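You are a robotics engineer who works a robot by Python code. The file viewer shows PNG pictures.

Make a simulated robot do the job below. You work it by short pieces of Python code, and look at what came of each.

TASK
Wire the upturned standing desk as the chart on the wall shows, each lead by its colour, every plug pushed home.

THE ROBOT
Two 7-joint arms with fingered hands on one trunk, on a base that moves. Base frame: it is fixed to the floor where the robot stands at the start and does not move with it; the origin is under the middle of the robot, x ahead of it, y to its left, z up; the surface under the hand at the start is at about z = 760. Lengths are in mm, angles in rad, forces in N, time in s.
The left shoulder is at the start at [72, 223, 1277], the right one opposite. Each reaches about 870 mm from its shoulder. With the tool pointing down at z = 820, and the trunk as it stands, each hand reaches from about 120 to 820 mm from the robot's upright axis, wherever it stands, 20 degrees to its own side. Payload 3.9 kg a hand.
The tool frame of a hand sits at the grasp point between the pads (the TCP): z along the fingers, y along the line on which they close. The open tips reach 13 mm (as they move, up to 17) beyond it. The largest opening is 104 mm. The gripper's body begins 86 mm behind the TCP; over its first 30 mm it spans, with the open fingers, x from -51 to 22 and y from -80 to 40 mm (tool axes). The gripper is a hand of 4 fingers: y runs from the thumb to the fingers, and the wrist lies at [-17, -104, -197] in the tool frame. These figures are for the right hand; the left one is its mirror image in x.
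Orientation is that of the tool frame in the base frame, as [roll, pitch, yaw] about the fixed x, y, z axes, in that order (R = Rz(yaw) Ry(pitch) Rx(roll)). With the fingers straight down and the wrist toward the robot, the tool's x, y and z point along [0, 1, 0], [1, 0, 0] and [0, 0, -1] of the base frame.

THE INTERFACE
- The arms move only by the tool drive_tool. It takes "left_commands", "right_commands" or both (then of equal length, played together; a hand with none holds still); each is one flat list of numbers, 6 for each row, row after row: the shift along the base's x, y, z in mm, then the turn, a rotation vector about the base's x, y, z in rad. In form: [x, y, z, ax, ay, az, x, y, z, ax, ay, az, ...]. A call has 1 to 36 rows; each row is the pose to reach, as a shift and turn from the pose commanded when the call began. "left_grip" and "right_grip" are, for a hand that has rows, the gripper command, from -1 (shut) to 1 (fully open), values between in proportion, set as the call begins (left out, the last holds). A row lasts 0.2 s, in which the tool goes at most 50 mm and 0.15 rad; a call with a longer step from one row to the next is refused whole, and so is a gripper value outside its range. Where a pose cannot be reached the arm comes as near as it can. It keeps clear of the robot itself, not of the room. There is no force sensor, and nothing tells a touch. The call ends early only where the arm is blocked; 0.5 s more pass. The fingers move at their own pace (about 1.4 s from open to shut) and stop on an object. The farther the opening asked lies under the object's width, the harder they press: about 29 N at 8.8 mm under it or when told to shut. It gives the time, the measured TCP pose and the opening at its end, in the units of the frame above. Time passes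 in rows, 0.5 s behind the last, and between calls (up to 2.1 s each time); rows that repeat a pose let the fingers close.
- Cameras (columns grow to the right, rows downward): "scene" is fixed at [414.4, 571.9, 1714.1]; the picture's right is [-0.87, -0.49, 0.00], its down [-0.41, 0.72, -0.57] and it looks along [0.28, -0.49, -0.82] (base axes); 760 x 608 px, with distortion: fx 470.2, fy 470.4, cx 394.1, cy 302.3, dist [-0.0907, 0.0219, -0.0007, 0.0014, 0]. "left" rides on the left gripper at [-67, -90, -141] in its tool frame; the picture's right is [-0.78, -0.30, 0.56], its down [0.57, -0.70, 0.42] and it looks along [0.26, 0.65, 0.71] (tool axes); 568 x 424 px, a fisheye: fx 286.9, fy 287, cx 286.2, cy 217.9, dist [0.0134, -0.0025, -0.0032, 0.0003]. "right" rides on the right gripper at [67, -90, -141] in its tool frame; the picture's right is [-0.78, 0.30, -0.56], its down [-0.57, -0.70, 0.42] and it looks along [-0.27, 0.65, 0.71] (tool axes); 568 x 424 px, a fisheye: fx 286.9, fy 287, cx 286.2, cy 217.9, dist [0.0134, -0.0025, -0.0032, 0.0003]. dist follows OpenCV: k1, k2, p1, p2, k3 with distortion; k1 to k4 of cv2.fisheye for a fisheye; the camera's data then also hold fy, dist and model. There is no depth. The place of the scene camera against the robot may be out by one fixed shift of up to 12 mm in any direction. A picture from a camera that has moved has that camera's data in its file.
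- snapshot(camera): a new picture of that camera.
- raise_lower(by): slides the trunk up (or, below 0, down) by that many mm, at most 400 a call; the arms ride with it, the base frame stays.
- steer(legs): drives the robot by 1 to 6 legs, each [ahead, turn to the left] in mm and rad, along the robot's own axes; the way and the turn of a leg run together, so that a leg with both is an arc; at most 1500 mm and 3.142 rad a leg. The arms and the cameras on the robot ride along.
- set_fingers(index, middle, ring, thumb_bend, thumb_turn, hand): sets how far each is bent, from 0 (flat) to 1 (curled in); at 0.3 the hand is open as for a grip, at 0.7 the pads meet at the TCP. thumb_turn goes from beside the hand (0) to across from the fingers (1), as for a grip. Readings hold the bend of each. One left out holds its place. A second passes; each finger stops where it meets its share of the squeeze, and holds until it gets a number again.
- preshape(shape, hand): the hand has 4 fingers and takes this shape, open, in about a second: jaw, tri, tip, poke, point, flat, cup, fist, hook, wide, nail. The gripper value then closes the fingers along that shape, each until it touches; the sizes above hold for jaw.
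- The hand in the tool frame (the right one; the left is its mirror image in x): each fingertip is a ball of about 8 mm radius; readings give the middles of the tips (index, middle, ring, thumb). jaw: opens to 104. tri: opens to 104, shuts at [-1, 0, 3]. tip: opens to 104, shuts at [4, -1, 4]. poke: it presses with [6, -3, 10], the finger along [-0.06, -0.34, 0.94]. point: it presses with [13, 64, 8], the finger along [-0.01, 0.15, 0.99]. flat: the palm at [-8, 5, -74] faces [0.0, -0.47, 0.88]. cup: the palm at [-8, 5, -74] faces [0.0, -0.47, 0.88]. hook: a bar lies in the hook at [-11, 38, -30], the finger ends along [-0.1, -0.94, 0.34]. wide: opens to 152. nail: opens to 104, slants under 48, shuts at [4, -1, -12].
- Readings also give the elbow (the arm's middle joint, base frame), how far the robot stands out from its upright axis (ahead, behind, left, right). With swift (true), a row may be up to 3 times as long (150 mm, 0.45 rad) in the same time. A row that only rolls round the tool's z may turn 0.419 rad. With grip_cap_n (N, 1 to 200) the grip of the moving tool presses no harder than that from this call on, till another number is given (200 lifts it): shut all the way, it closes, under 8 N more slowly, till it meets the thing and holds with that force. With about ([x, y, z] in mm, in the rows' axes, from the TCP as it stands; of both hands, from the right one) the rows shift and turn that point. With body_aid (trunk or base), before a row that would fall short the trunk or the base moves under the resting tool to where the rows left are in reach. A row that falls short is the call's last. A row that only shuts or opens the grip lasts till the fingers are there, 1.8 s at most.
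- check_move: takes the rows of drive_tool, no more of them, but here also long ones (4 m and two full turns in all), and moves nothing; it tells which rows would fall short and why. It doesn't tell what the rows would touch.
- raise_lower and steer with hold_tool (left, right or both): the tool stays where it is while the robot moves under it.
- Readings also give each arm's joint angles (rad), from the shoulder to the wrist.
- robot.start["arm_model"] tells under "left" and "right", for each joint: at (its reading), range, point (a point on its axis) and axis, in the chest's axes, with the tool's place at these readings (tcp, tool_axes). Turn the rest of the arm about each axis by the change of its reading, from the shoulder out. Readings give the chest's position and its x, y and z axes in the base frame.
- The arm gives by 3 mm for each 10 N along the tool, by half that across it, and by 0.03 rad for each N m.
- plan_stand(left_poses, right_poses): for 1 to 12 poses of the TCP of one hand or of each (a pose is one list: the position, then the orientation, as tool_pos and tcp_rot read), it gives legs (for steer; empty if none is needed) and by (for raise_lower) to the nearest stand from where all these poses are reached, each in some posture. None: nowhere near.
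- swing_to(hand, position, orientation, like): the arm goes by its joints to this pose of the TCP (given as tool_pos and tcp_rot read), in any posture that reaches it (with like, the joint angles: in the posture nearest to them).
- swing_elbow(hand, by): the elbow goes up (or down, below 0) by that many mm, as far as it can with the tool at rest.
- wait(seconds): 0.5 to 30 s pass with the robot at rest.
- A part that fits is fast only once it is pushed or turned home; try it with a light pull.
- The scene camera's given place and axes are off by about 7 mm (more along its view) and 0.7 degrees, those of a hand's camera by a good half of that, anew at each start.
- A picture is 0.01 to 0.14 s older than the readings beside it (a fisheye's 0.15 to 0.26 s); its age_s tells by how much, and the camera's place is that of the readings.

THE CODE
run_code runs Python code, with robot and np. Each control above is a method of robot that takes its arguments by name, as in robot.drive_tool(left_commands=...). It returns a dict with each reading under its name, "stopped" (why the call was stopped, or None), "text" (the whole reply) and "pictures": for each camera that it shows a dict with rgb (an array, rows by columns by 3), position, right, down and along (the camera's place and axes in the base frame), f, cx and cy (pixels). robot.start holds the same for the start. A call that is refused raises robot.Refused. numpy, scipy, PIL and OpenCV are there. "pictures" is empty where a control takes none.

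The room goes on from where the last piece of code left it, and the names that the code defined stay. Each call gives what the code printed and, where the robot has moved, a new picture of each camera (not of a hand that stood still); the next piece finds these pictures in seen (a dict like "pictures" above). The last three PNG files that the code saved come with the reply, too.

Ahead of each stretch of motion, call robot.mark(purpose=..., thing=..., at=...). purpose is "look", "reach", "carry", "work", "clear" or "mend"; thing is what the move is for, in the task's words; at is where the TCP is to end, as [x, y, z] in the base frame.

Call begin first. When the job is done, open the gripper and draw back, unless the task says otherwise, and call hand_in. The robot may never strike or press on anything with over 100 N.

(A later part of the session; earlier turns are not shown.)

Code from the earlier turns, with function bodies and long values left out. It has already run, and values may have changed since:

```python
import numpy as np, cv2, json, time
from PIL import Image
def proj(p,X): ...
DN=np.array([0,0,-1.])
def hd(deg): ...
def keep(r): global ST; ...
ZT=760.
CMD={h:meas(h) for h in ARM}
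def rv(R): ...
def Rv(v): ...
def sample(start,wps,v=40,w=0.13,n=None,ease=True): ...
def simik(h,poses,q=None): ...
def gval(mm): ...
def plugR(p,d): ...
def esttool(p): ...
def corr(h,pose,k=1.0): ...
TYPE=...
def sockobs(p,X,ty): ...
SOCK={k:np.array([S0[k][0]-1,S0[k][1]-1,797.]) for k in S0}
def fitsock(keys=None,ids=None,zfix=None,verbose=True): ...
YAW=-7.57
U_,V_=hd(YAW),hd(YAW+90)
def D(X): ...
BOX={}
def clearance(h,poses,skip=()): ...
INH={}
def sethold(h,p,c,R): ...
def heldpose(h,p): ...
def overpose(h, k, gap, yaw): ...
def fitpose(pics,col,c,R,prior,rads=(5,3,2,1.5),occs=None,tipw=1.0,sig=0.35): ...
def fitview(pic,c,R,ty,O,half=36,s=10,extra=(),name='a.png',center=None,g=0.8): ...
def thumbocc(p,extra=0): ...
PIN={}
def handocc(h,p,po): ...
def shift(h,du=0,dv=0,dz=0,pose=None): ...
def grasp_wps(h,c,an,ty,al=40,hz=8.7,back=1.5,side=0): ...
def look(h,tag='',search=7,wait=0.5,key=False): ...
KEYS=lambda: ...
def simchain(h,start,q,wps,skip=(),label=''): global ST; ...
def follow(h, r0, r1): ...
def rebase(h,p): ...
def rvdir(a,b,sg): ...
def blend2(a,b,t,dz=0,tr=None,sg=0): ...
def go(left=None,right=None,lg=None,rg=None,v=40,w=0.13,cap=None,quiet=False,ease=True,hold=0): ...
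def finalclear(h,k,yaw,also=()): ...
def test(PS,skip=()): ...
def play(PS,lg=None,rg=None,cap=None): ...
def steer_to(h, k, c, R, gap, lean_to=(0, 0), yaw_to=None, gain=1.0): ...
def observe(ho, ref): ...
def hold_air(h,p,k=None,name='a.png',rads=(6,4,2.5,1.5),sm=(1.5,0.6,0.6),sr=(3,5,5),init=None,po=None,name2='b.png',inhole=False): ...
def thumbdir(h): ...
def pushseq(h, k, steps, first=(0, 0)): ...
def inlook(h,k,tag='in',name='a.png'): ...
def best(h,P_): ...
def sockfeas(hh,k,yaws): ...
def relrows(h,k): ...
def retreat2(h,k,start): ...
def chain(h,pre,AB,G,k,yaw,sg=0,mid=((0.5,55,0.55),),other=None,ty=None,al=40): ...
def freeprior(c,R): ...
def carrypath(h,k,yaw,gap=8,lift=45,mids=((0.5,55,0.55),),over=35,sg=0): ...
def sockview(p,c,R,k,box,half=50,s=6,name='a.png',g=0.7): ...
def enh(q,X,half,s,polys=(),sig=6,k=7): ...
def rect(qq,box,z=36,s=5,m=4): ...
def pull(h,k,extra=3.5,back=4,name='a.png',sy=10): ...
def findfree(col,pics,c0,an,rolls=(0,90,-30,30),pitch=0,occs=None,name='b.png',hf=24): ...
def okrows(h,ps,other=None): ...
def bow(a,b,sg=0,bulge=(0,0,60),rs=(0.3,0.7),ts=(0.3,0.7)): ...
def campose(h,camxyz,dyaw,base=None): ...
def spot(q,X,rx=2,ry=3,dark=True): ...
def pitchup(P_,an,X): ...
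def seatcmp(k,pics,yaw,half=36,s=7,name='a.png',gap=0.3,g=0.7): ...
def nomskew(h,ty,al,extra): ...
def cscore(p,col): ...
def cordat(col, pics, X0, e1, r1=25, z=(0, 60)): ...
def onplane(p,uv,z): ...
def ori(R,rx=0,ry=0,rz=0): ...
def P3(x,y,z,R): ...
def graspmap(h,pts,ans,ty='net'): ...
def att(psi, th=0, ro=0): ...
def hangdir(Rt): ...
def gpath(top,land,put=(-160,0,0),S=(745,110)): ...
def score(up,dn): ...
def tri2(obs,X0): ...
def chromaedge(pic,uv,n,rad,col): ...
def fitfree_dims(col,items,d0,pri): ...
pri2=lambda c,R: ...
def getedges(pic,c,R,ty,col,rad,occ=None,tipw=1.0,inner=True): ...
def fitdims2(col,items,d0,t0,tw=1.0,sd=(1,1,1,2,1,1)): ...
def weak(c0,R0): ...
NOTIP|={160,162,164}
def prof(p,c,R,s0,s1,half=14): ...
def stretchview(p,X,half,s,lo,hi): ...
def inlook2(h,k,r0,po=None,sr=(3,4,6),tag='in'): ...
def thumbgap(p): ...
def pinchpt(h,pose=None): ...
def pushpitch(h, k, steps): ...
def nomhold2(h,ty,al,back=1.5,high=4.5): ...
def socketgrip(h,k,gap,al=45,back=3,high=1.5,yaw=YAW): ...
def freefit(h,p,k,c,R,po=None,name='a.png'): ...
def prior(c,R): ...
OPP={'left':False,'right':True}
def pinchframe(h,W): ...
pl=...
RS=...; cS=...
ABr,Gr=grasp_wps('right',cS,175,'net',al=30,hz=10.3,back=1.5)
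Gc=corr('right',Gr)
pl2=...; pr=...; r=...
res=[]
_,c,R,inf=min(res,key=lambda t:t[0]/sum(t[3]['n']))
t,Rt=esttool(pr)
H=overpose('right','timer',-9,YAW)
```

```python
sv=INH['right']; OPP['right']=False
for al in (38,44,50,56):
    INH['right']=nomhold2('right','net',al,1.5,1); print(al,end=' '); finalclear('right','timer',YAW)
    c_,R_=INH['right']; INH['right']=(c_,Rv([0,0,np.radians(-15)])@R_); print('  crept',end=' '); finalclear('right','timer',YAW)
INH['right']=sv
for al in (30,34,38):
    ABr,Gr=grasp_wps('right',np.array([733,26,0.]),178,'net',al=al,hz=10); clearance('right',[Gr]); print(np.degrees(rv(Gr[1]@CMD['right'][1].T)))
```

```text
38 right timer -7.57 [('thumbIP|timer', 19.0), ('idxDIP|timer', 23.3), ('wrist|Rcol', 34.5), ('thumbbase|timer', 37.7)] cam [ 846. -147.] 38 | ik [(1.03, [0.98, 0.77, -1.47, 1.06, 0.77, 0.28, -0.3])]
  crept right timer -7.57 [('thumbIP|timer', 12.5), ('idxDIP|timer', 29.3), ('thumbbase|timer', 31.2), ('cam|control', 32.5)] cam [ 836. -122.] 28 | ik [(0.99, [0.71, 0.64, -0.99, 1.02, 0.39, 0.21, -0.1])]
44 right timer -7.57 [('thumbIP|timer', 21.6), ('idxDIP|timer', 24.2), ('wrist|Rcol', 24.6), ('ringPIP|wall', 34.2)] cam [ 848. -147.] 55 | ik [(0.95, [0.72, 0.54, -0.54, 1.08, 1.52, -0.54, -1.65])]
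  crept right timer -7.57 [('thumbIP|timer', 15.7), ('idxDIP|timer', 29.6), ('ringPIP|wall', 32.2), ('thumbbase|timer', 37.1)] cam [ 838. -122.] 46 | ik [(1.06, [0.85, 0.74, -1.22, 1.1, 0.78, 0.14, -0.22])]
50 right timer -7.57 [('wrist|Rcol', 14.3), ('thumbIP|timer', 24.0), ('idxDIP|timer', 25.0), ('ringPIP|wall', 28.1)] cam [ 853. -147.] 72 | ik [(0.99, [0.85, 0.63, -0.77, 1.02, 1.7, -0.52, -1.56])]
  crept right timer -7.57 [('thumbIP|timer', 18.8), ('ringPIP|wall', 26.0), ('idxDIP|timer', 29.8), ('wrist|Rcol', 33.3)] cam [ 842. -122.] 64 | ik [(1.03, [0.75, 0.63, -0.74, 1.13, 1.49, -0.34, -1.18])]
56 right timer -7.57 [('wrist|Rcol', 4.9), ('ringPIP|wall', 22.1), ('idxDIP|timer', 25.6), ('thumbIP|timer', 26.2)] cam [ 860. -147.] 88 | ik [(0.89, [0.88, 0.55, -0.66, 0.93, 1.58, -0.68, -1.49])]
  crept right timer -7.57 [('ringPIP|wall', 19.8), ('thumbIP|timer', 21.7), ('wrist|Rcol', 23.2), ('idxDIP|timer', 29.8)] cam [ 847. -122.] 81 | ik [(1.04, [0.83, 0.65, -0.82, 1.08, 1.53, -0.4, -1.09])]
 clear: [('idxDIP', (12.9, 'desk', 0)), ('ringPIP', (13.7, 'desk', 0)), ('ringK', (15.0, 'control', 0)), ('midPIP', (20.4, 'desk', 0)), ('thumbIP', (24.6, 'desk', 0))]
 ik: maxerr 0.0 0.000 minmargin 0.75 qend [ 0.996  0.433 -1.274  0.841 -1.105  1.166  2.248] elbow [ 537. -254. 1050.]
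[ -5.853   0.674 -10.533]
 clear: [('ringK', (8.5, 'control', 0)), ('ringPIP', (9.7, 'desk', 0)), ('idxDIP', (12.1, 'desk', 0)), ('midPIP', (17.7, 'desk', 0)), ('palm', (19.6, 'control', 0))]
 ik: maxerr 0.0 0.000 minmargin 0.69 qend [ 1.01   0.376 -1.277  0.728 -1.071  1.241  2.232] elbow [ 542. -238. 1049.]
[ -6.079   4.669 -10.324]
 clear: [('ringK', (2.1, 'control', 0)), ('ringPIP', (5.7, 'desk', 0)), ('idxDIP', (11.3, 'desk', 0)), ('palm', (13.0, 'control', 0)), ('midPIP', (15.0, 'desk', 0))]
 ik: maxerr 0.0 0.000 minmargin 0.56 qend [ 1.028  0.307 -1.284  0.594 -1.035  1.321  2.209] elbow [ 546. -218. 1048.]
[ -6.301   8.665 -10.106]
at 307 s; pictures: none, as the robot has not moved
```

```python
ABr,Gr=grasp_wps('right',np.array([733,26,0.]),178,'net',al=32,hz=10); HOVr=(Gr[0]+[0,0,17],Gr[1])
robot.mark(purpose='mend',thing='regrip second green plug',at=Gr[0].tolist())
seq=[CMD['right'],blend2(CMD['right'],HOVr,0.35,2),blend2(CMD['right'],HOVr,0.75,2),HOVr]
r=play({'right':seq},rg=gval(27),cap=16); print(r['right_shape'],r['right_fingertips'],r['right_bend'])
pr=look('right','at greenS'); pl2=observe('left',pl); NOTIP.add(pl2['id'])
def find2(h,p,po,col,c0,an,pitch=0,rolls=(0,20),name='a.png'):
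    ty=TYPE[col]; res=[]; P=[p]+([po] if po is not None else []); oc=[thumbocc(p)]+([handocc(h,p,po)] if po is not None else [])
    for ro in rolls:
        R0=plugR(hd(an)+[0,0,np.tan(np.radians(pitch))],DN)@Rv(np.radians([ro,0,0])); pri=lambda c,R: np.r_[(c-c0)/np.array([8,8,2.5]),rv(R0.T@R)/np.array([0.3,0.15,0.3])]
        (c,R),inf=fitpose(P,col,c0,R0,pri,rads=(6,4,3,2,1.5),tipw=0.3,occs=oc); res.append((inf['res']/sum(inf['n']),c,R,inf))
        print(ro,(c-[0,0,ZT]).round(1),'yaw %.1f pitch %.1f roll %.1f'%(np.degrees(np.arctan2(R[1,0],R[0,0])),np.degrees(np.arcsin(R[2,0])),np.degrees(np.arctan2(-R[2,1],-R[2,2]))),round(inf['res'],2),inf['n'])
    _,c,R,inf=min(res,key=lambda t:t[0]); t,Rt=esttool(p); T=t+np.array(p['r'][h+'_fingertips'])@Rt.T; print('  tips in plug frame',((T[[0,3]]-c)@R).round(1).tolist(),'heights',(T[[0,3],2]-ZT).round(1))
    if name: Image.fromarray(np.vstack([cv2.resize(fitview(q,c,R,ty,o[1],hf,330//hf,name=None,center=c+R[:,0]*4,g=0.8),(1100,550)) for q,o,hf in zip(P,inf['O'],(40,26))])).save(name)
    return c,R
cS,RS=find2('right',pr,pl2,'green',np.array([733,27,ZT+10]),178,-13)
```

```text
right t 308.8 pos [741.4  26.8 787.9] err [ 1.5  0.8 -0. ] [-0.001  0.004 -0.006] open 26.7 tips [9.7, 19.7, 4.1] [0.0, -23.2, 3.4] q [1.02, 0.44, -1.26, 0.84, -1.1, 1.21, 2.29] elbow [542.0, -251.0, 1053.0]
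tip [[9.7, 19.7, 4.1], [-10.7, -4.2, -45.5], [-30.5, -7.2, -54.0], [0.0, -23.2, 3.4]] [0.6, 0.93, 0.95, 0.6, 1.0]
view 200 at greenS n [92, 28, 36, 49, 42, 52] res 0.20 ZT 760.12 dp [-0.45  -0.012  0.082  0.855 -1.159 -1.306] est-cmd [0.86  0.473 0.54 ] [ 0.831  1.203 -5.873] read-cmd [ 1.572  0.653 -0.048]
0 [732.1  24.    9.5] yaw 178.7 pitch -11.4 roll -9.7 0.14 [75, 25]
20 [731.4  24.    9.1] yaw 178.7 pitch -11.1 roll 39.0 0.24 [86, 26]
  tips in plug frame [[-7.9, 27.1, -12.4], [-5.0, -14.8, -20.5]] heights [27.5 27.8]
at 309 s; pictures: scene, right, a.png
```

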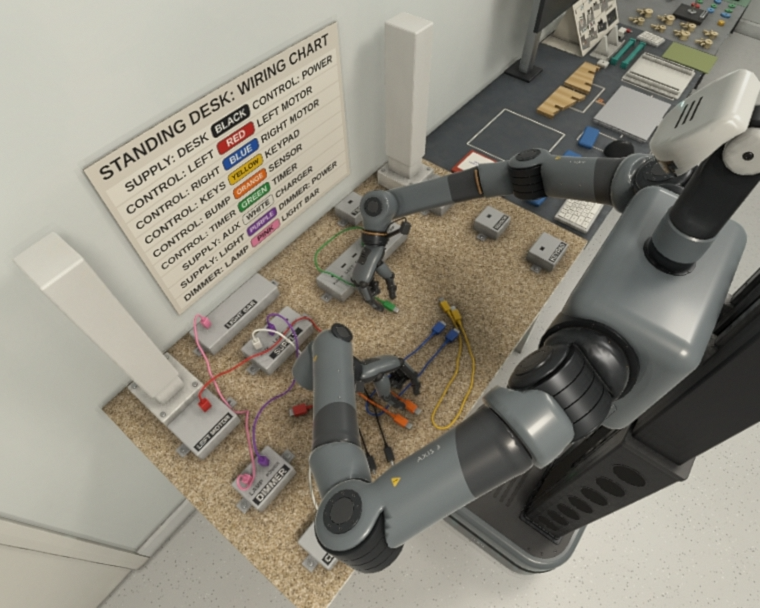

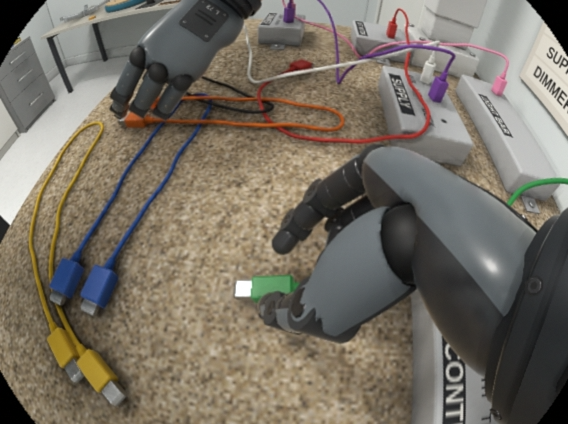

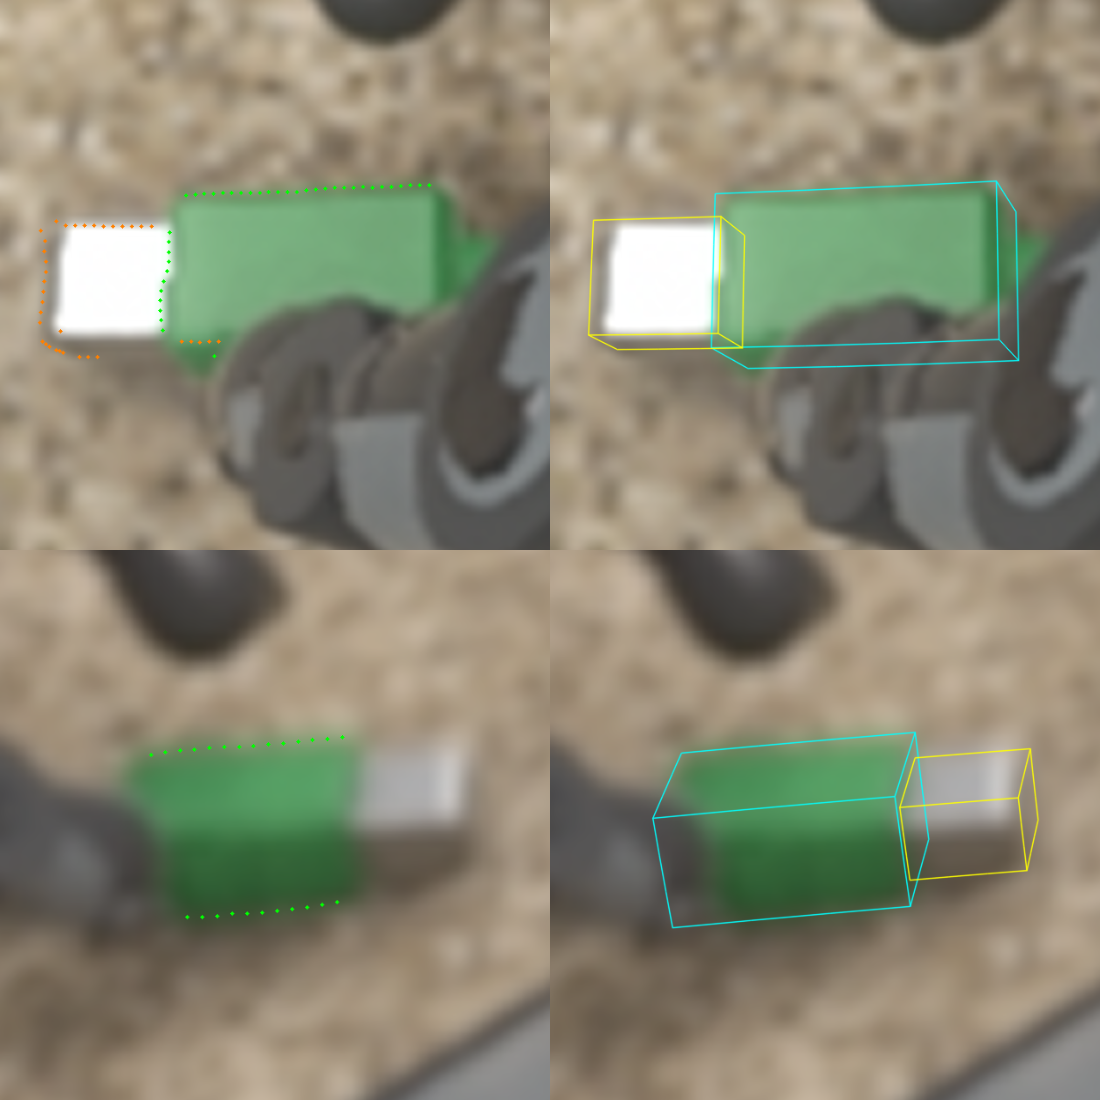

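```python
OPP['right']=False; OPP['left']=False
ABr,Gr=grasp_wps('right',cS,178.7,'net',al=32,hz=9.6,back=1.0); Gc=corr('right',Gr)
r=go(right=[Gc],v=12)
if not r['bad']:
    r=go(right=[Gc],rg=-1,cap=16,hold=2)
    pr=look('right','closed greenS'); pl2=observe('left',pl); NOTIP.add(pl2['id'])
    c,R=find2('right',pr,pl2,'green',cS,178.7,-11,rolls=(0,10))
    sethold('right',pr,c,R); PIN['right']=dict(col='green'); rebase('right',pr); finalclear('right','timer',YAW)
```

```text
right t 310.1 pos [738.1  25.  771.7] err [0.4 1.3 1.7] [ 0.004  0.004 -0.003] open 26.8 tips [9.7, 19.7, 4.1] [-0.9, -21.8, 3.2] q [1.0, 0.4, -1.27, 0.78, -1.09, 1.22, 2.22] elbow [539.0, -244.0, 1051.0]
right t 311.4 pos [737.2  24.  773.6] err [-0.5  0.3  3.6] [-0.001  0.004 -0.002] open 7.4 tips [7.9, 10.2, 3.7] [-1.1, -15.7, 3.5] q [1.0, 0.4, -1.27, 0.78, -1.1, 1.22, 2.23] elbow [543.0, -246.0, 1051.0]
view 202 closed greenS n [90, 29, 35, 50, 43, 35] res 0.20 ZT 760.13 dp [-0.42  -0.276 -1.037  0.462  1.564 -0.633] est-cmd [-0.633 -0.06   2.18 ] [ 0.425  5.708 -3.277] read-cmd [-0.457  0.639  3.801]
0 [730.9  23.1   8.1] yaw -177.8 pitch -6.5 roll -1.7 0.23 [94, 21]
10 [730.9  23.1   8.1] yaw -177.8 pitch -6.5 roll -1.5 0.22 [94, 21]
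  tips in plug frame [[-1.8, 12.9, -3.2], [-0.3, -14.5, -2.7]] heights [11.8 10.5]
in hand [ 2.69  -1.767  6.6  ] tips in plug frame [-1.784 12.869 -3.156] [ -0.314 -14.508  -2.742]
pinch in plug frame [-1.049 -0.819 -2.949]
right timer -7.57 [('thumbIP|timer', 16.9), ('idxDIP|timer', 24.8), ('thumbbase|timer', 36.3), ('wrist|Rcol', 37.8)] cam [ 841. -142.] 36 | ik [(1.02, [0.92, 0.76, -1.37, 1.06, 0.71, 0.27, -0.26])]
at 312 s; pictures: scene, right, a.png
```

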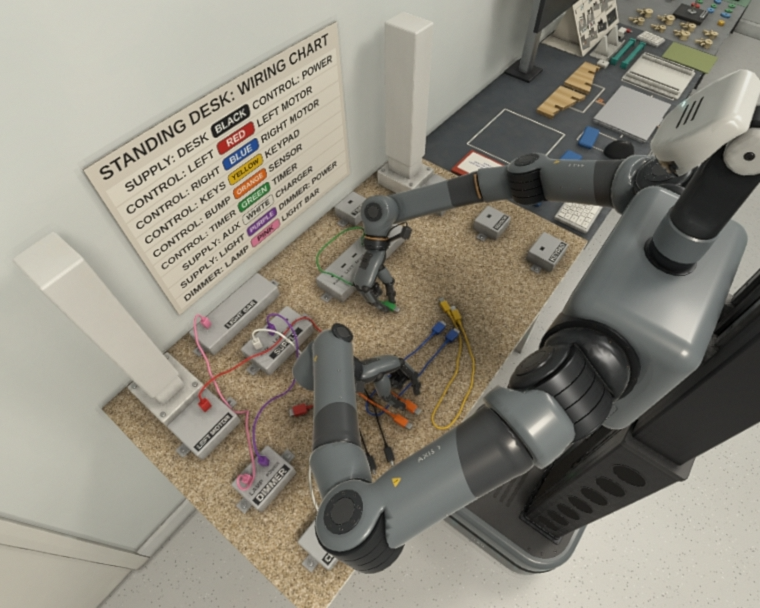

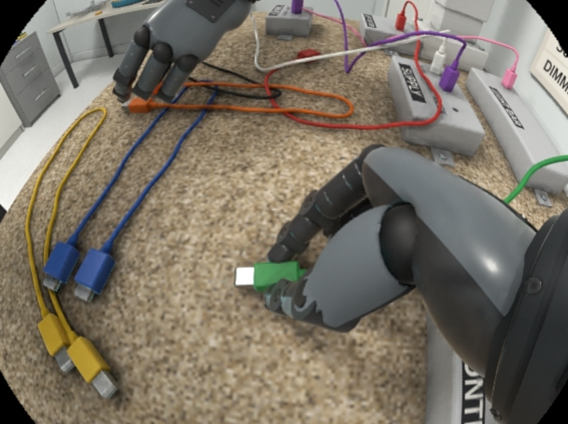

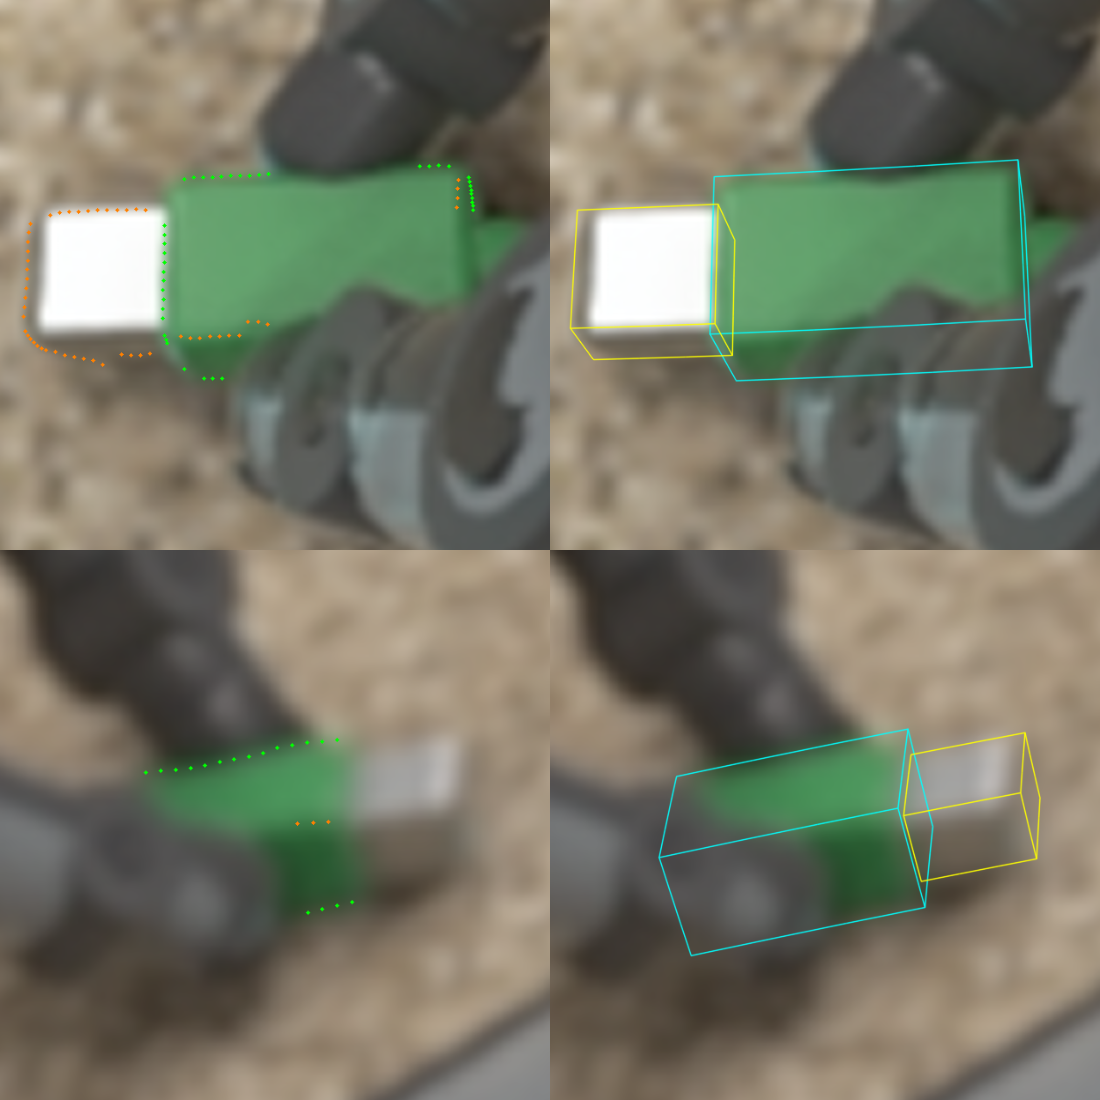

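```python
H=overpose('right','timer',8,YAW); H1=(H[0]+[-8,12,42],H[1]); L=(CMD['right'][0]+[2,0,48],CMD['right'][1]); print(H[0],np.degrees(rvdir(L,H1,0)))
W=[L,(np.array([800,5,905.]),blend2(L,H1,0.35)[1]),(np.array([900,-55,945.]),blend2(L,H1,0.7)[1]),(np.array([968,-150,925.]),blend2(L,H1,0.92)[1]),H1,H]
PR=sample(CMD['right'],W); ok=test({'right':PR})
for i,(k,(p_,R_)) in enumerate(zip(simik('right',PR),PR)):
    if i%2==0: print(i,p_.round(),k[0].round(2),round(k[3],2),'cam',(p_+R_@np.array([71,-100,-152])).round(),'wrist',(p_+R_@np.array([-17,-104,-197])).round())
```

```text
[ 989.536 -206.863  837.414] [ -4.809 -83.17   -9.396]
right
 clear: [('ringPIP', (30.2, 'control', 0)), ('ringK', (33.0, 'control', 0)), ('thumbIP', (33.9, 'timer', 15)), ('wrist5', (35.0, 'rmotor', 15)), ('idxDIP', (35.2, 'desk', 0))]
 ik: maxerr 0.0 0.000 minmargin 0.60 qend [ 0.667  0.501 -0.567  0.794 -0.893  0.492  0.681] elbow [ 475. -297.  999.]
  16 rows; every row is in reach
0 [739.  24. 794.] [ 1.03  0.45 -1.27  0.85 -1.09  1.22  2.28] 0.73 cam [733. -57. 971.] wrist [826. -90. 965.]
2 [762.  17. 851.] [ 1.1   0.62 -1.26  1.11 -1.13  1.09  2.36] 0.64 cam [ 721.  -62. 1025.] wrist [ 813.  -97. 1037.]
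4 [793.   7. 894.] [ 1.16  0.75 -1.26  1.3  -1.22  0.92  2.4 ] 0.6 cam [ 707.  -67. 1054.] wrist [ 792. -104. 1088.]
6 [838. -18. 920.] [ 1.18  0.84 -1.25  1.37 -1.3   0.75  2.34] 0.66 cam [ 713.  -87. 1053.] wrist [ 785. -126. 1109.]
8 [888. -48. 940.] [ 1.17  0.89 -1.23  1.37 -1.36  0.57  2.23] 0.77 cam [ 731. -111. 1038.] wrist [ 786. -151. 1110.]
10 [ 936. -105.  934.] [ 1.02  0.9  -1.11  1.28 -1.27  0.4   1.87] 1.13 cam [ 759. -162.  995.] wrist [ 795. -203. 1078.]
12 [ 973. -167.  908.] [ 0.77  0.75 -0.82  1.11 -1.06  0.37  1.25] 1.07 cam [ 787. -220.  934.] wrist [ 805. -259. 1023.]
14 [ 987. -203.  852.] [ 0.66  0.55 -0.59  0.87 -0.92  0.46  0.76] 0.83 cam [ 799. -254.  865.] wrist [ 810. -294.  955.]
at 312 s; pictures: scene
```

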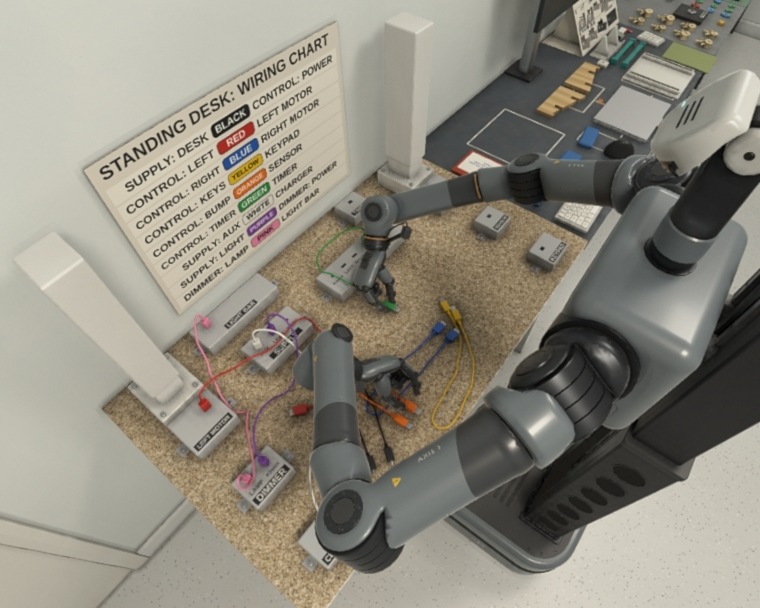

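```python
robot.mark(purpose='carry',thing='green plug to TIMER',at=H[0].tolist())
r0=dict(ST); r=play({'right':PR})
pr=look('right','over timer')
INH['right']=follow('right',r0,pr['r']); rebase('right',pr)
c,R=hold_air('right',pr,'timer',sr=(2.5,4,8),sm=(1.5,0.7,0.7))
fitsock(['timer'],ids=KEYS()+[147,155,158,160,166,194,pr['id']],zfix=36)
```

```text
right t 315.7 pos [ 989.7 -205.3  836.1] err [ 0.2  1.6 -1.3] [ 0.004  0.003 -0.001] open 6.2 tips [7.6, 11.0, 5.2] [-2.5, -14.4, 2.9] q [0.65, 0.48, -0.5, 0.79, -0.98, 0.52, 0.72] elbow [473.0, -292.0, 996.0]
view 204 over timer n [98, 80, 58, 47, 50, 33, 14, 17] res 0.28 ZT 760.13 dp [-0.137 -0.736  0.712 -0.673  0.768  0.982] est-cmd [ 0.149  1.257 -0.221] [3.653 3.793 0.318] read-cmd [ 0.264  1.763 -1.214]
pinch in plug frame [-1.049 -0.819 -2.949]
 own res 0.11 [83] turn in hand [-2.5 -1.8 -0.3] slip [ 0.8   0.57 -0.35] sd tip [0.07 0.21 0.45] sd rot [1.2 0.8 0.4]
    tip-socket: u 2.05 v -0.83 up 9.40 gap under body 22.50 lean u 1.5 v -4.8 deg yaw-desk 0.8
timer [ 992.862 -207.771  796.143] h 36.02 [(125, 0.12), (147, 0.1), (155, 0.05), (158, 0.05), (160, 0.12), (166, 0.09), (194, 0.1)] [ 8.  12.8]
at 316 s; pictures: scene, right, a.png
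```

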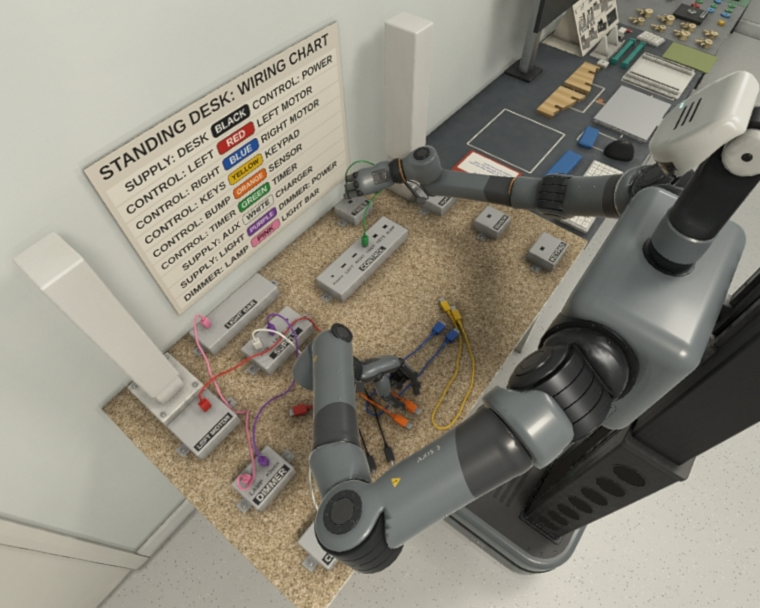

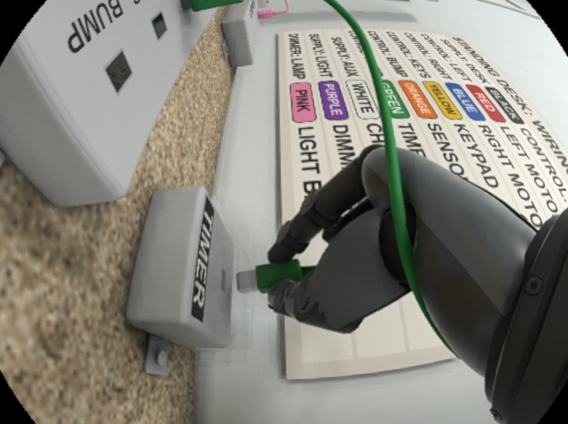

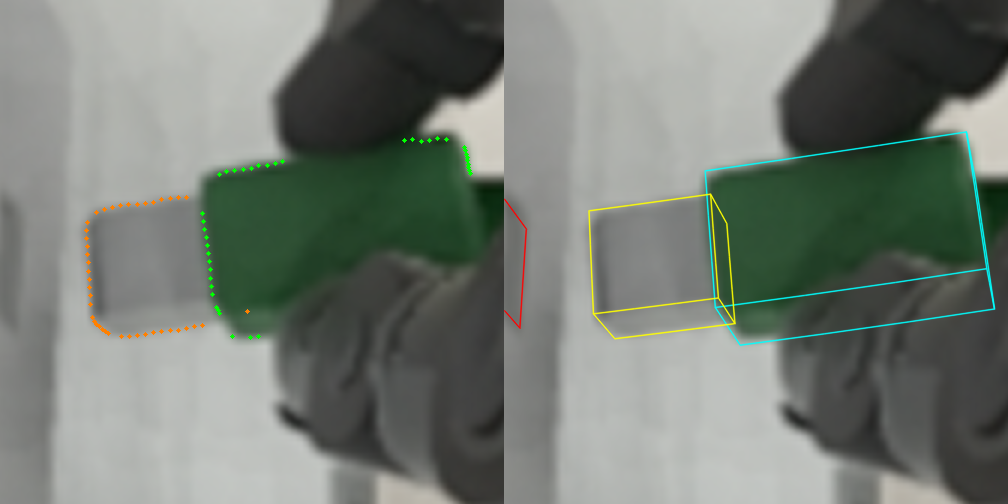

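```python
rebase('right',pr); sockview(pr,c,R,'timer','timer',half=60,s=5,name='b.png'); print(sockobs(pr,SOCK['timer'],'net'),proj(pr,SOCK['timer']))
A=steer_to('right','timer',c,R,2.5,yaw_to=0); clearance('right',[A,shift('right',0,0,-18,A)])
r0=dict(ST); r=go(right=[A],v=6,w=0.05)
pr=look('right','at timer'); INH['right']=follow('right',r0,pr['r']); rebase('right',pr)
c,R=hold_air('right',pr,'timer',sr=(1.5,3,4),sm=(1.5,0.7,0.7),rads=(4,2.5,1.5)); sockview(pr,c,R,'timer','timer',half=60,s=5,name='c.png')
```

```text
pinch in plug frame [-0.248 -0.248 -3.301]
cam over box 53.3
None [222.913 280.797]
 clear: [('wrist5', (5.5, 'rmotor', 1)), ('thumbIP', (7.1, 'timer', 1)), ('idxDIP', (19.7, 'timer', 1)), ('thumbbase', (28.9, 'timer', 1)), ('wrist', (33.7, 'Rcol', 0))]
 ik: maxerr 0.0 0.000 minmargin 0.63 qend [ 0.658  0.403 -0.436  0.669 -0.893  0.575  0.6  ] elbow [ 479. -275.  987.]
right t 317.1 pos [ 988.8 -207.4  830.8] err [0.6 1.2 0. ] [-0.002  0.    -0.002] open 6.2 tips [7.6, 11.0, 5.2] [-2.5, -14.4, 2.9] q [0.65, 0.45, -0.46, 0.75, -0.93, 0.55, 0.69] elbow [477.0, -284.0, 989.0]
view 205 at timer n [92, 76, 55, 41, 41, 33, 15, 21] res 0.25 ZT 760.13 dp [-0.481  0.062 -0.201  0.9   -1.088 -0.181] est-cmd [ 0.898  1.077 -0.286] [-4.537 -1.617 -0.914] read-cmd [ 0.759  1.334 -0.251]
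pinch in plug frame [-0.248 -0.248 -3.301]
 own res 0.13 [81] turn in hand [ 0.1 -1.2  0.6] slip [-0.17 -0.3  -0.65] sd tip [0.08 0.21 0.49] sd rot [1.  1.  0.5]
    tip-socket: u 2.18 v 0.23 up 2.39 gap under body 15.49 lean u 1.5 v 0.1 deg yaw-desk -0.2
cam over box 44.5
at 318 s; pictures: scene, right, b.png, a.png, c.png
```

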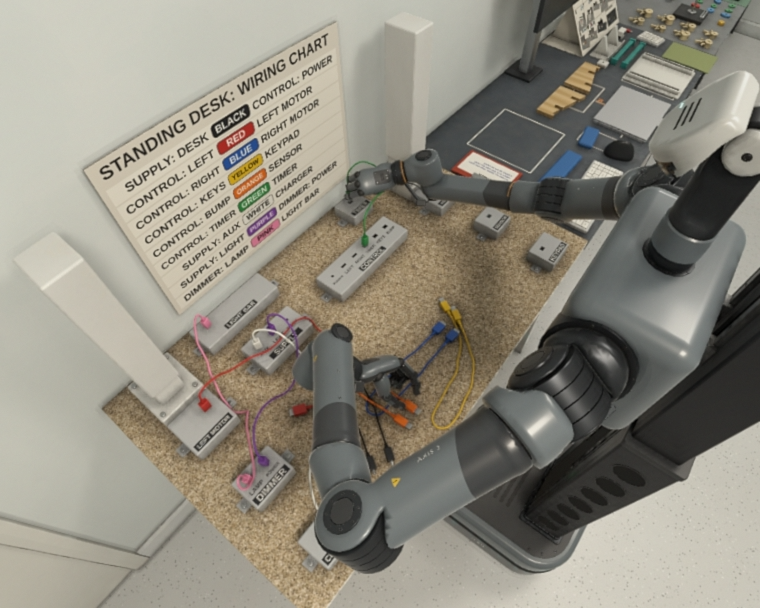

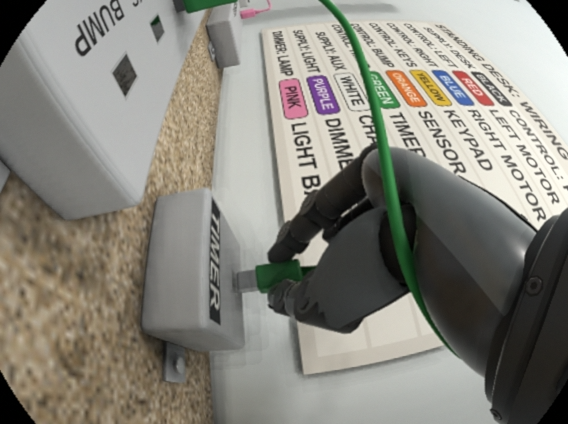

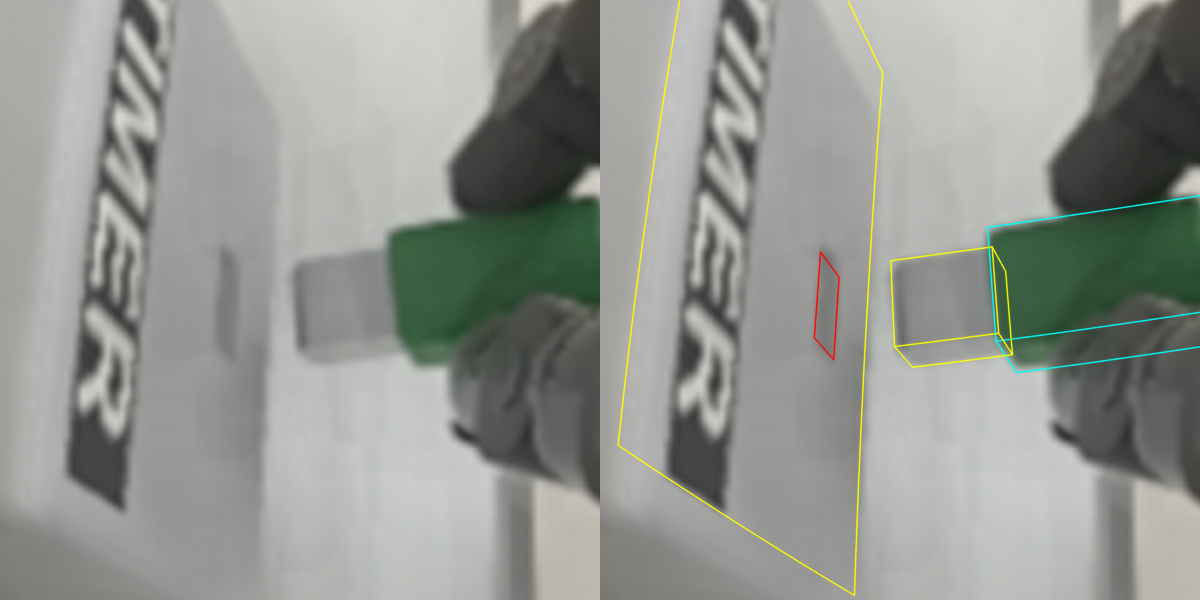

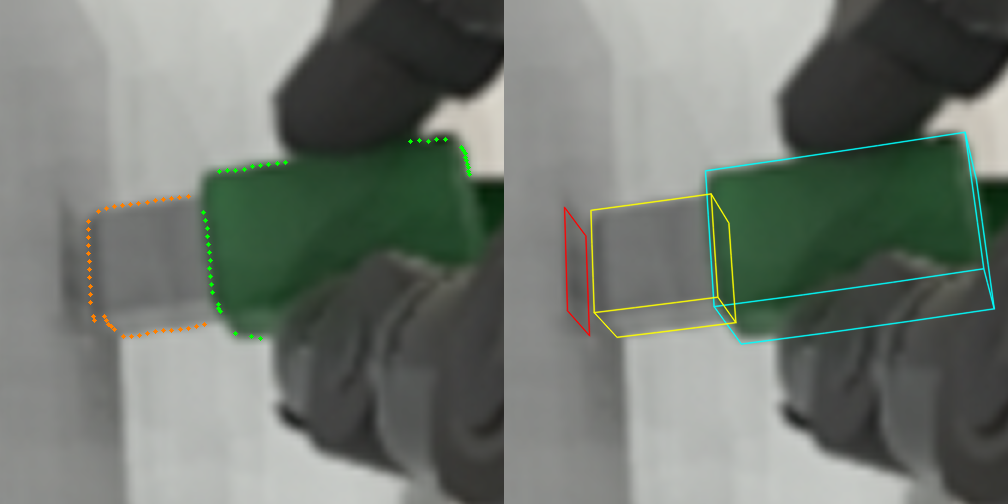

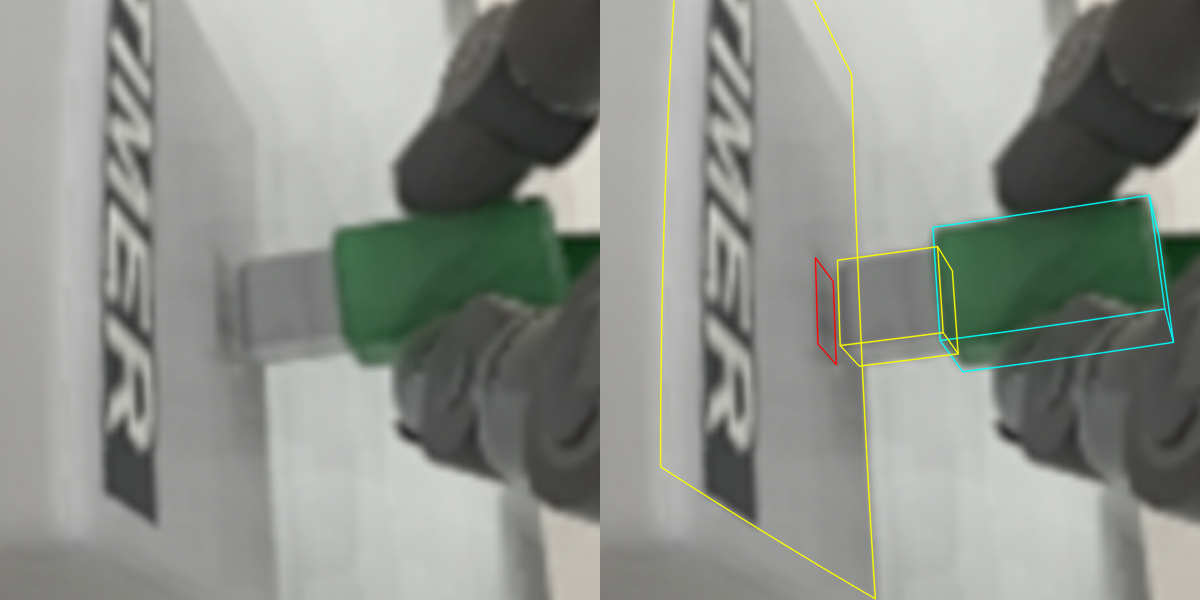

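```python
seq=[shift('right',-0.9,0.1,-0.8),shift('right',-0.9,0.1,-3.3),shift('right',-0.9,0.1,-6),shift('right',-0.9,0.1,-8.4)]
robot.mark(purpose='work',thing='green plug into TIMER',at=seq[-1][0].tolist())
r0=dict(ST); r=play({'right':seq})
pr=look('right','in timer'); INH['right']=follow('right',r0,pr['r']); c,R=heldpose('right',pr); c,R=freefit('right',pr,'timer',c,R); print(pr['r']['right_fingertips'])
```

```text
right t 318.8 pos [ 987.8 -207.1  824.5] err [0.4 1.3 2.1] [ 0.003 -0.002 -0.003] open 4.7 tips [7.6, 11.0, 5.2] [-3.7, -13.4, 3.0] q [0.65, 0.43, -0.44, 0.72, -0.92, 0.56, 0.65] elbow [478.0, -280.0, 988.0]
view 206 in timer n [81, 56, 68, 17, 37, 30, 15, 12] res 0.28 ZT 760.13 dp [ 0.147  0.668  0.15  -0.495 -0.199 -0.402] est-cmd [0.462 1.821 1.059] [ 2.932  0.064 -1.022] read-cmd [-0.062  0.916  1.049]
 gap 9.41 lean [-1.2 -3.2] yaw 2.5 res 0.16 [51]
in hand [-0.016  0.475  7.092] tips in plug frame [-0.806 12.671 -3.342] [  0.169 -13.035  -3.871]
pinch in plug frame [-0.319 -0.182 -3.606]
[[7.6, 11.0, 5.2], [-11.6, -1.3, -57.0], [-29.7, -4.3, -63.8], [-4.1, -11.8, 2.9]]
at 319 s; pictures: scene, right, a.png
```

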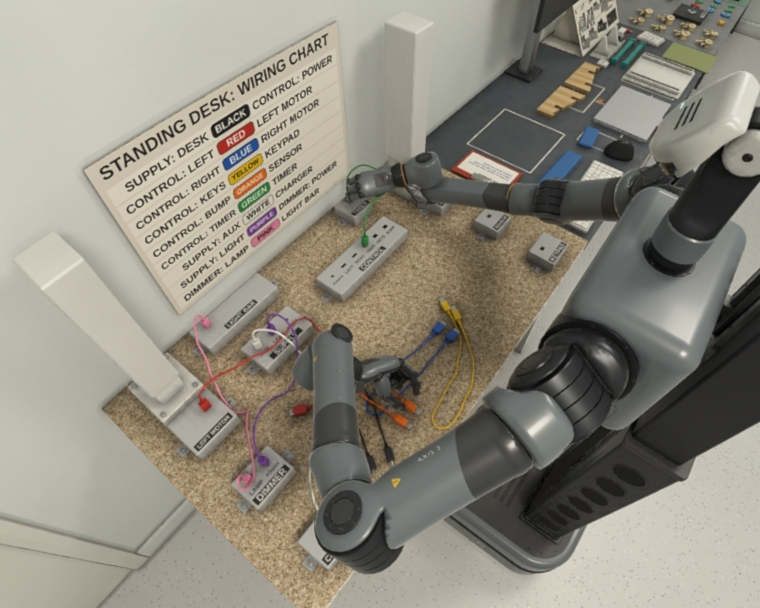

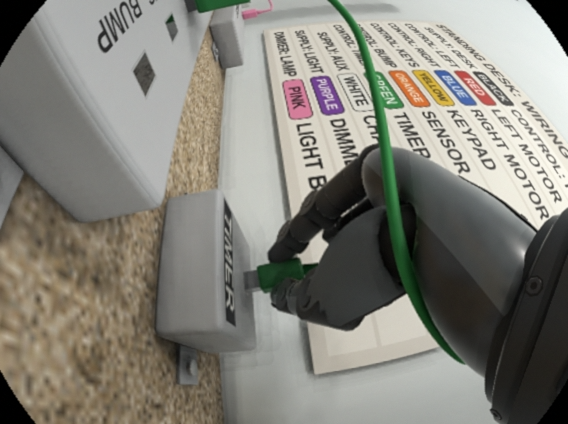

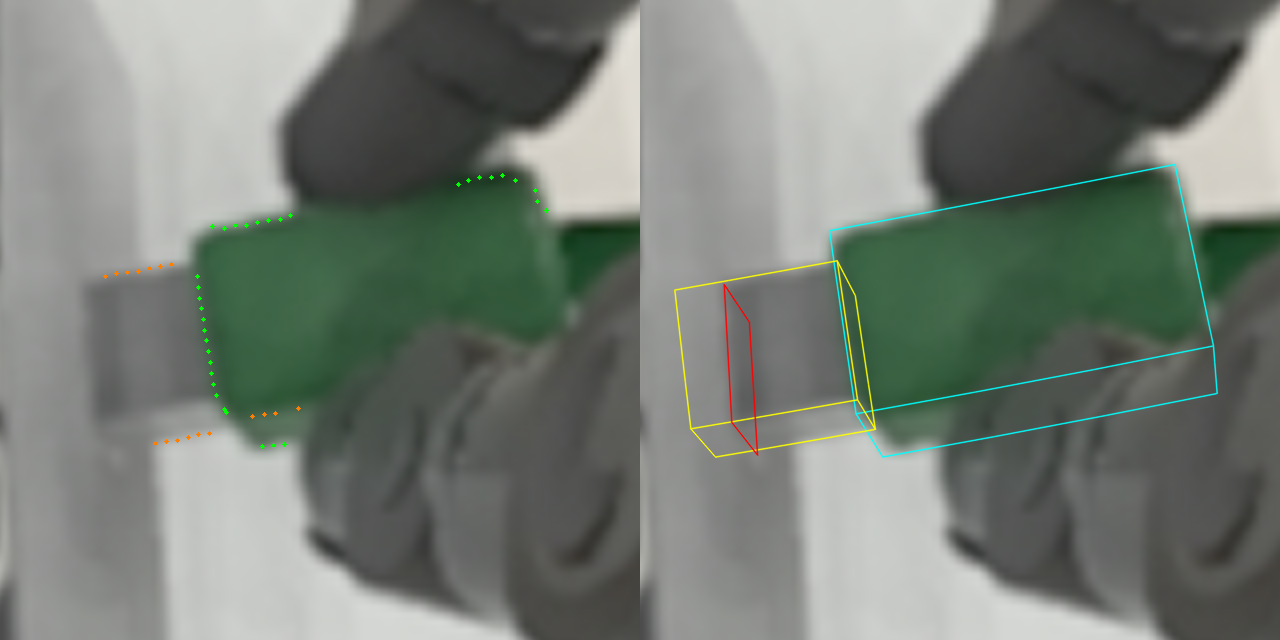

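```python
seq=pushseq('right','timer',[(1.5,1.5,0.7),(3.5,1,0.5)]); seq=[(p_+U_*s_,R_) for (p_,R_),s_ in zip(seq,(0.1,0.7))]
r0=dict(ST); r=play({'right':seq})
pr=look('right','in timer'); INH['right']=follow('right',r0,pr['r']); c,R=heldpose('right',pr); c,R=freefit('right',pr,'timer',c,R); print(pr['r']['right_fingertips'])
```

```text
right t 320.2 pos [ 987.1 -208.2  820.2] err [-0.8  2.7  2.9] [ 0.004 -0.003  0.003] open 3.7 tips [7.6, 12.3, 5.0] [-5.5, -10.7, 2.0] q [0.65, 0.4, -0.41, 0.67, -0.87, 0.61, 0.6] elbow [479.0, -276.0, 990.0]
view 207 in timer n [63, 52, 50, 16, 44, 31, 20, 12] res 0.29 ZT 760.13 dp [-0.029  0.552 -0.016  0.781 -0.164  0.145] est-cmd [-0.21   2.642  2.755] [ 4.077 -4.521  2.94 ] read-cmd [-0.951  2.563  2.855]
 gap 6.94 lean [ 0.6 -0.8] yaw 4.0 res 0.18 [50]
in hand [-0.001  0.887  6.057] tips in plug frame [-0.83  13.557 -2.16 ] [ -0.996 -13.067  -3.039]
pinch in plug frame [-0.913  0.245 -2.599]
[[7.6, 12.3, 5.0], [-11.6, -1.3, -57.0], [-29.7, -4.3, -63.8], [-5.5, -10.7, 2.0]]
at 321 s; pictures: scene, right, a.png
```

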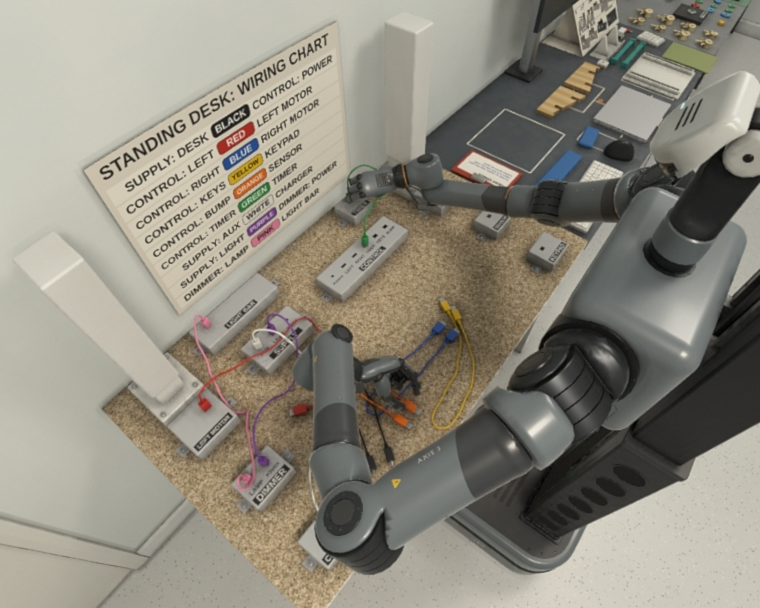

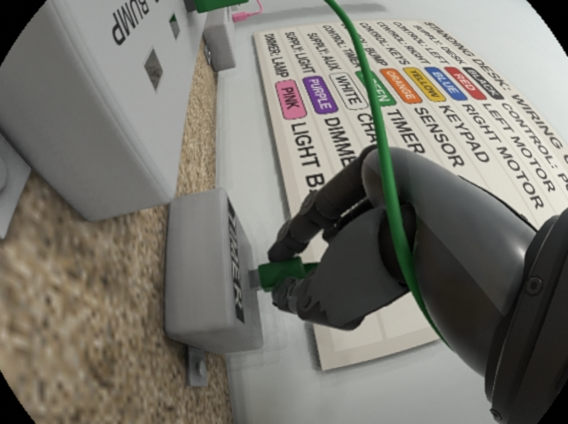

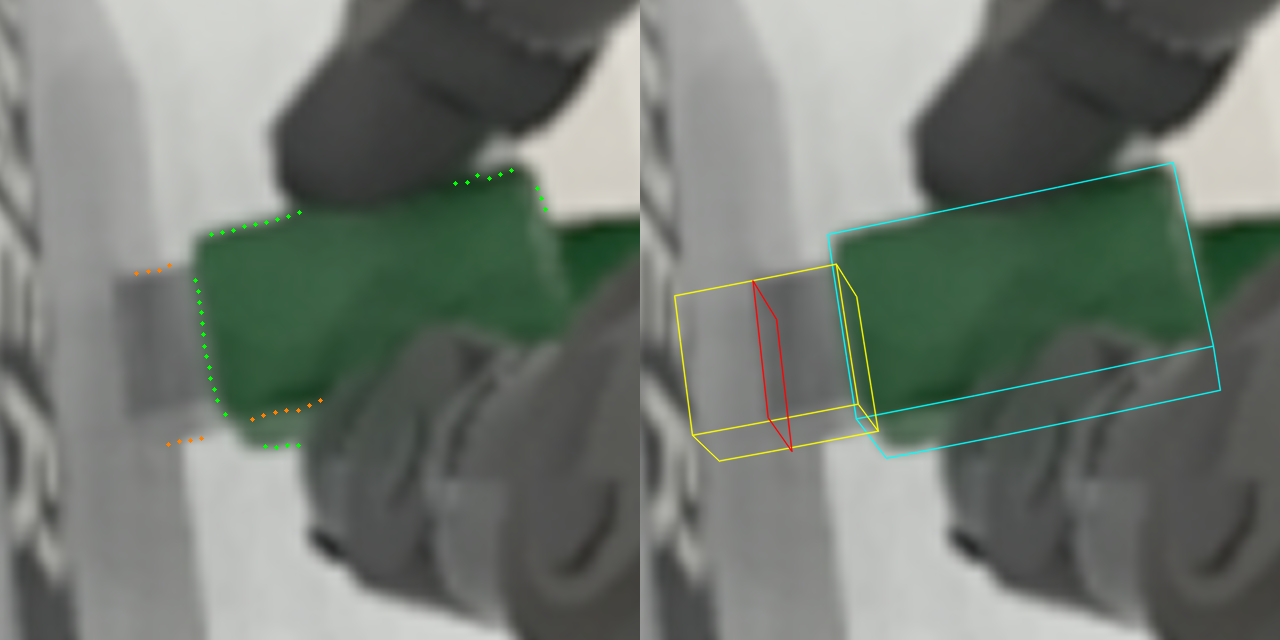

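```python
seq=pushseq('right','timer',[(2.5,0.5,0.3),(2.5,0.5,0.3)]); seq=[(p_+U_*s_,R_) for (p_,R_),s_ in zip(seq,(0.6,1.2))]
r0=dict(ST); r=play({'right':seq})
pr=look('right','in timer'); INH['right']=follow('right',r0,pr['r']); c,R=heldpose('right',pr); c,R=freefit('right',pr,'timer',c,R); print(pr['r']['right_fingertips'])
```

```text
BAD None
right t 321.3 pos [ 989.8 -207.3  818.2] err [0.8 4.7 5.9] [ 0.    -0.003  0.004] open 3.7 tips [7.6, 12.3, 5.0] [-4.8, -10.2, 2.3] q [0.67, 0.39, -0.4, 0.63, -0.85, 0.62, 0.58] elbow [481.0, -267.0, 990.0]
view 208 in timer n [55, 45, 16, 44, 42, 31, 22, 15] res 0.28 ZT 760.12 dp [-0.316  0.168  0.531 -0.942  0.118 -0.147] est-cmd [-0.467  3.823  5.927] [-1.665 -4.531  4.95 ] read-cmd [0.824 4.715 5.775]
 gap 6.13 lean [-0.  -2.4] yaw 3.7 res 0.13 [46]
in hand [-0.161  1.456  5.018] tips in plug frame [-0.293 13.22  -1.721] [  0.932 -12.573  -2.41 ]
pinch in plug frame [ 0.319  0.323 -2.066]
[[7.6, 12.3, 5.0], [-11.6, -1.3, -57.0], [-29.7, -4.3, -63.8], [-4.8, -10.2, 2.3]]
at 322 s; pictures: scene, a.png
```

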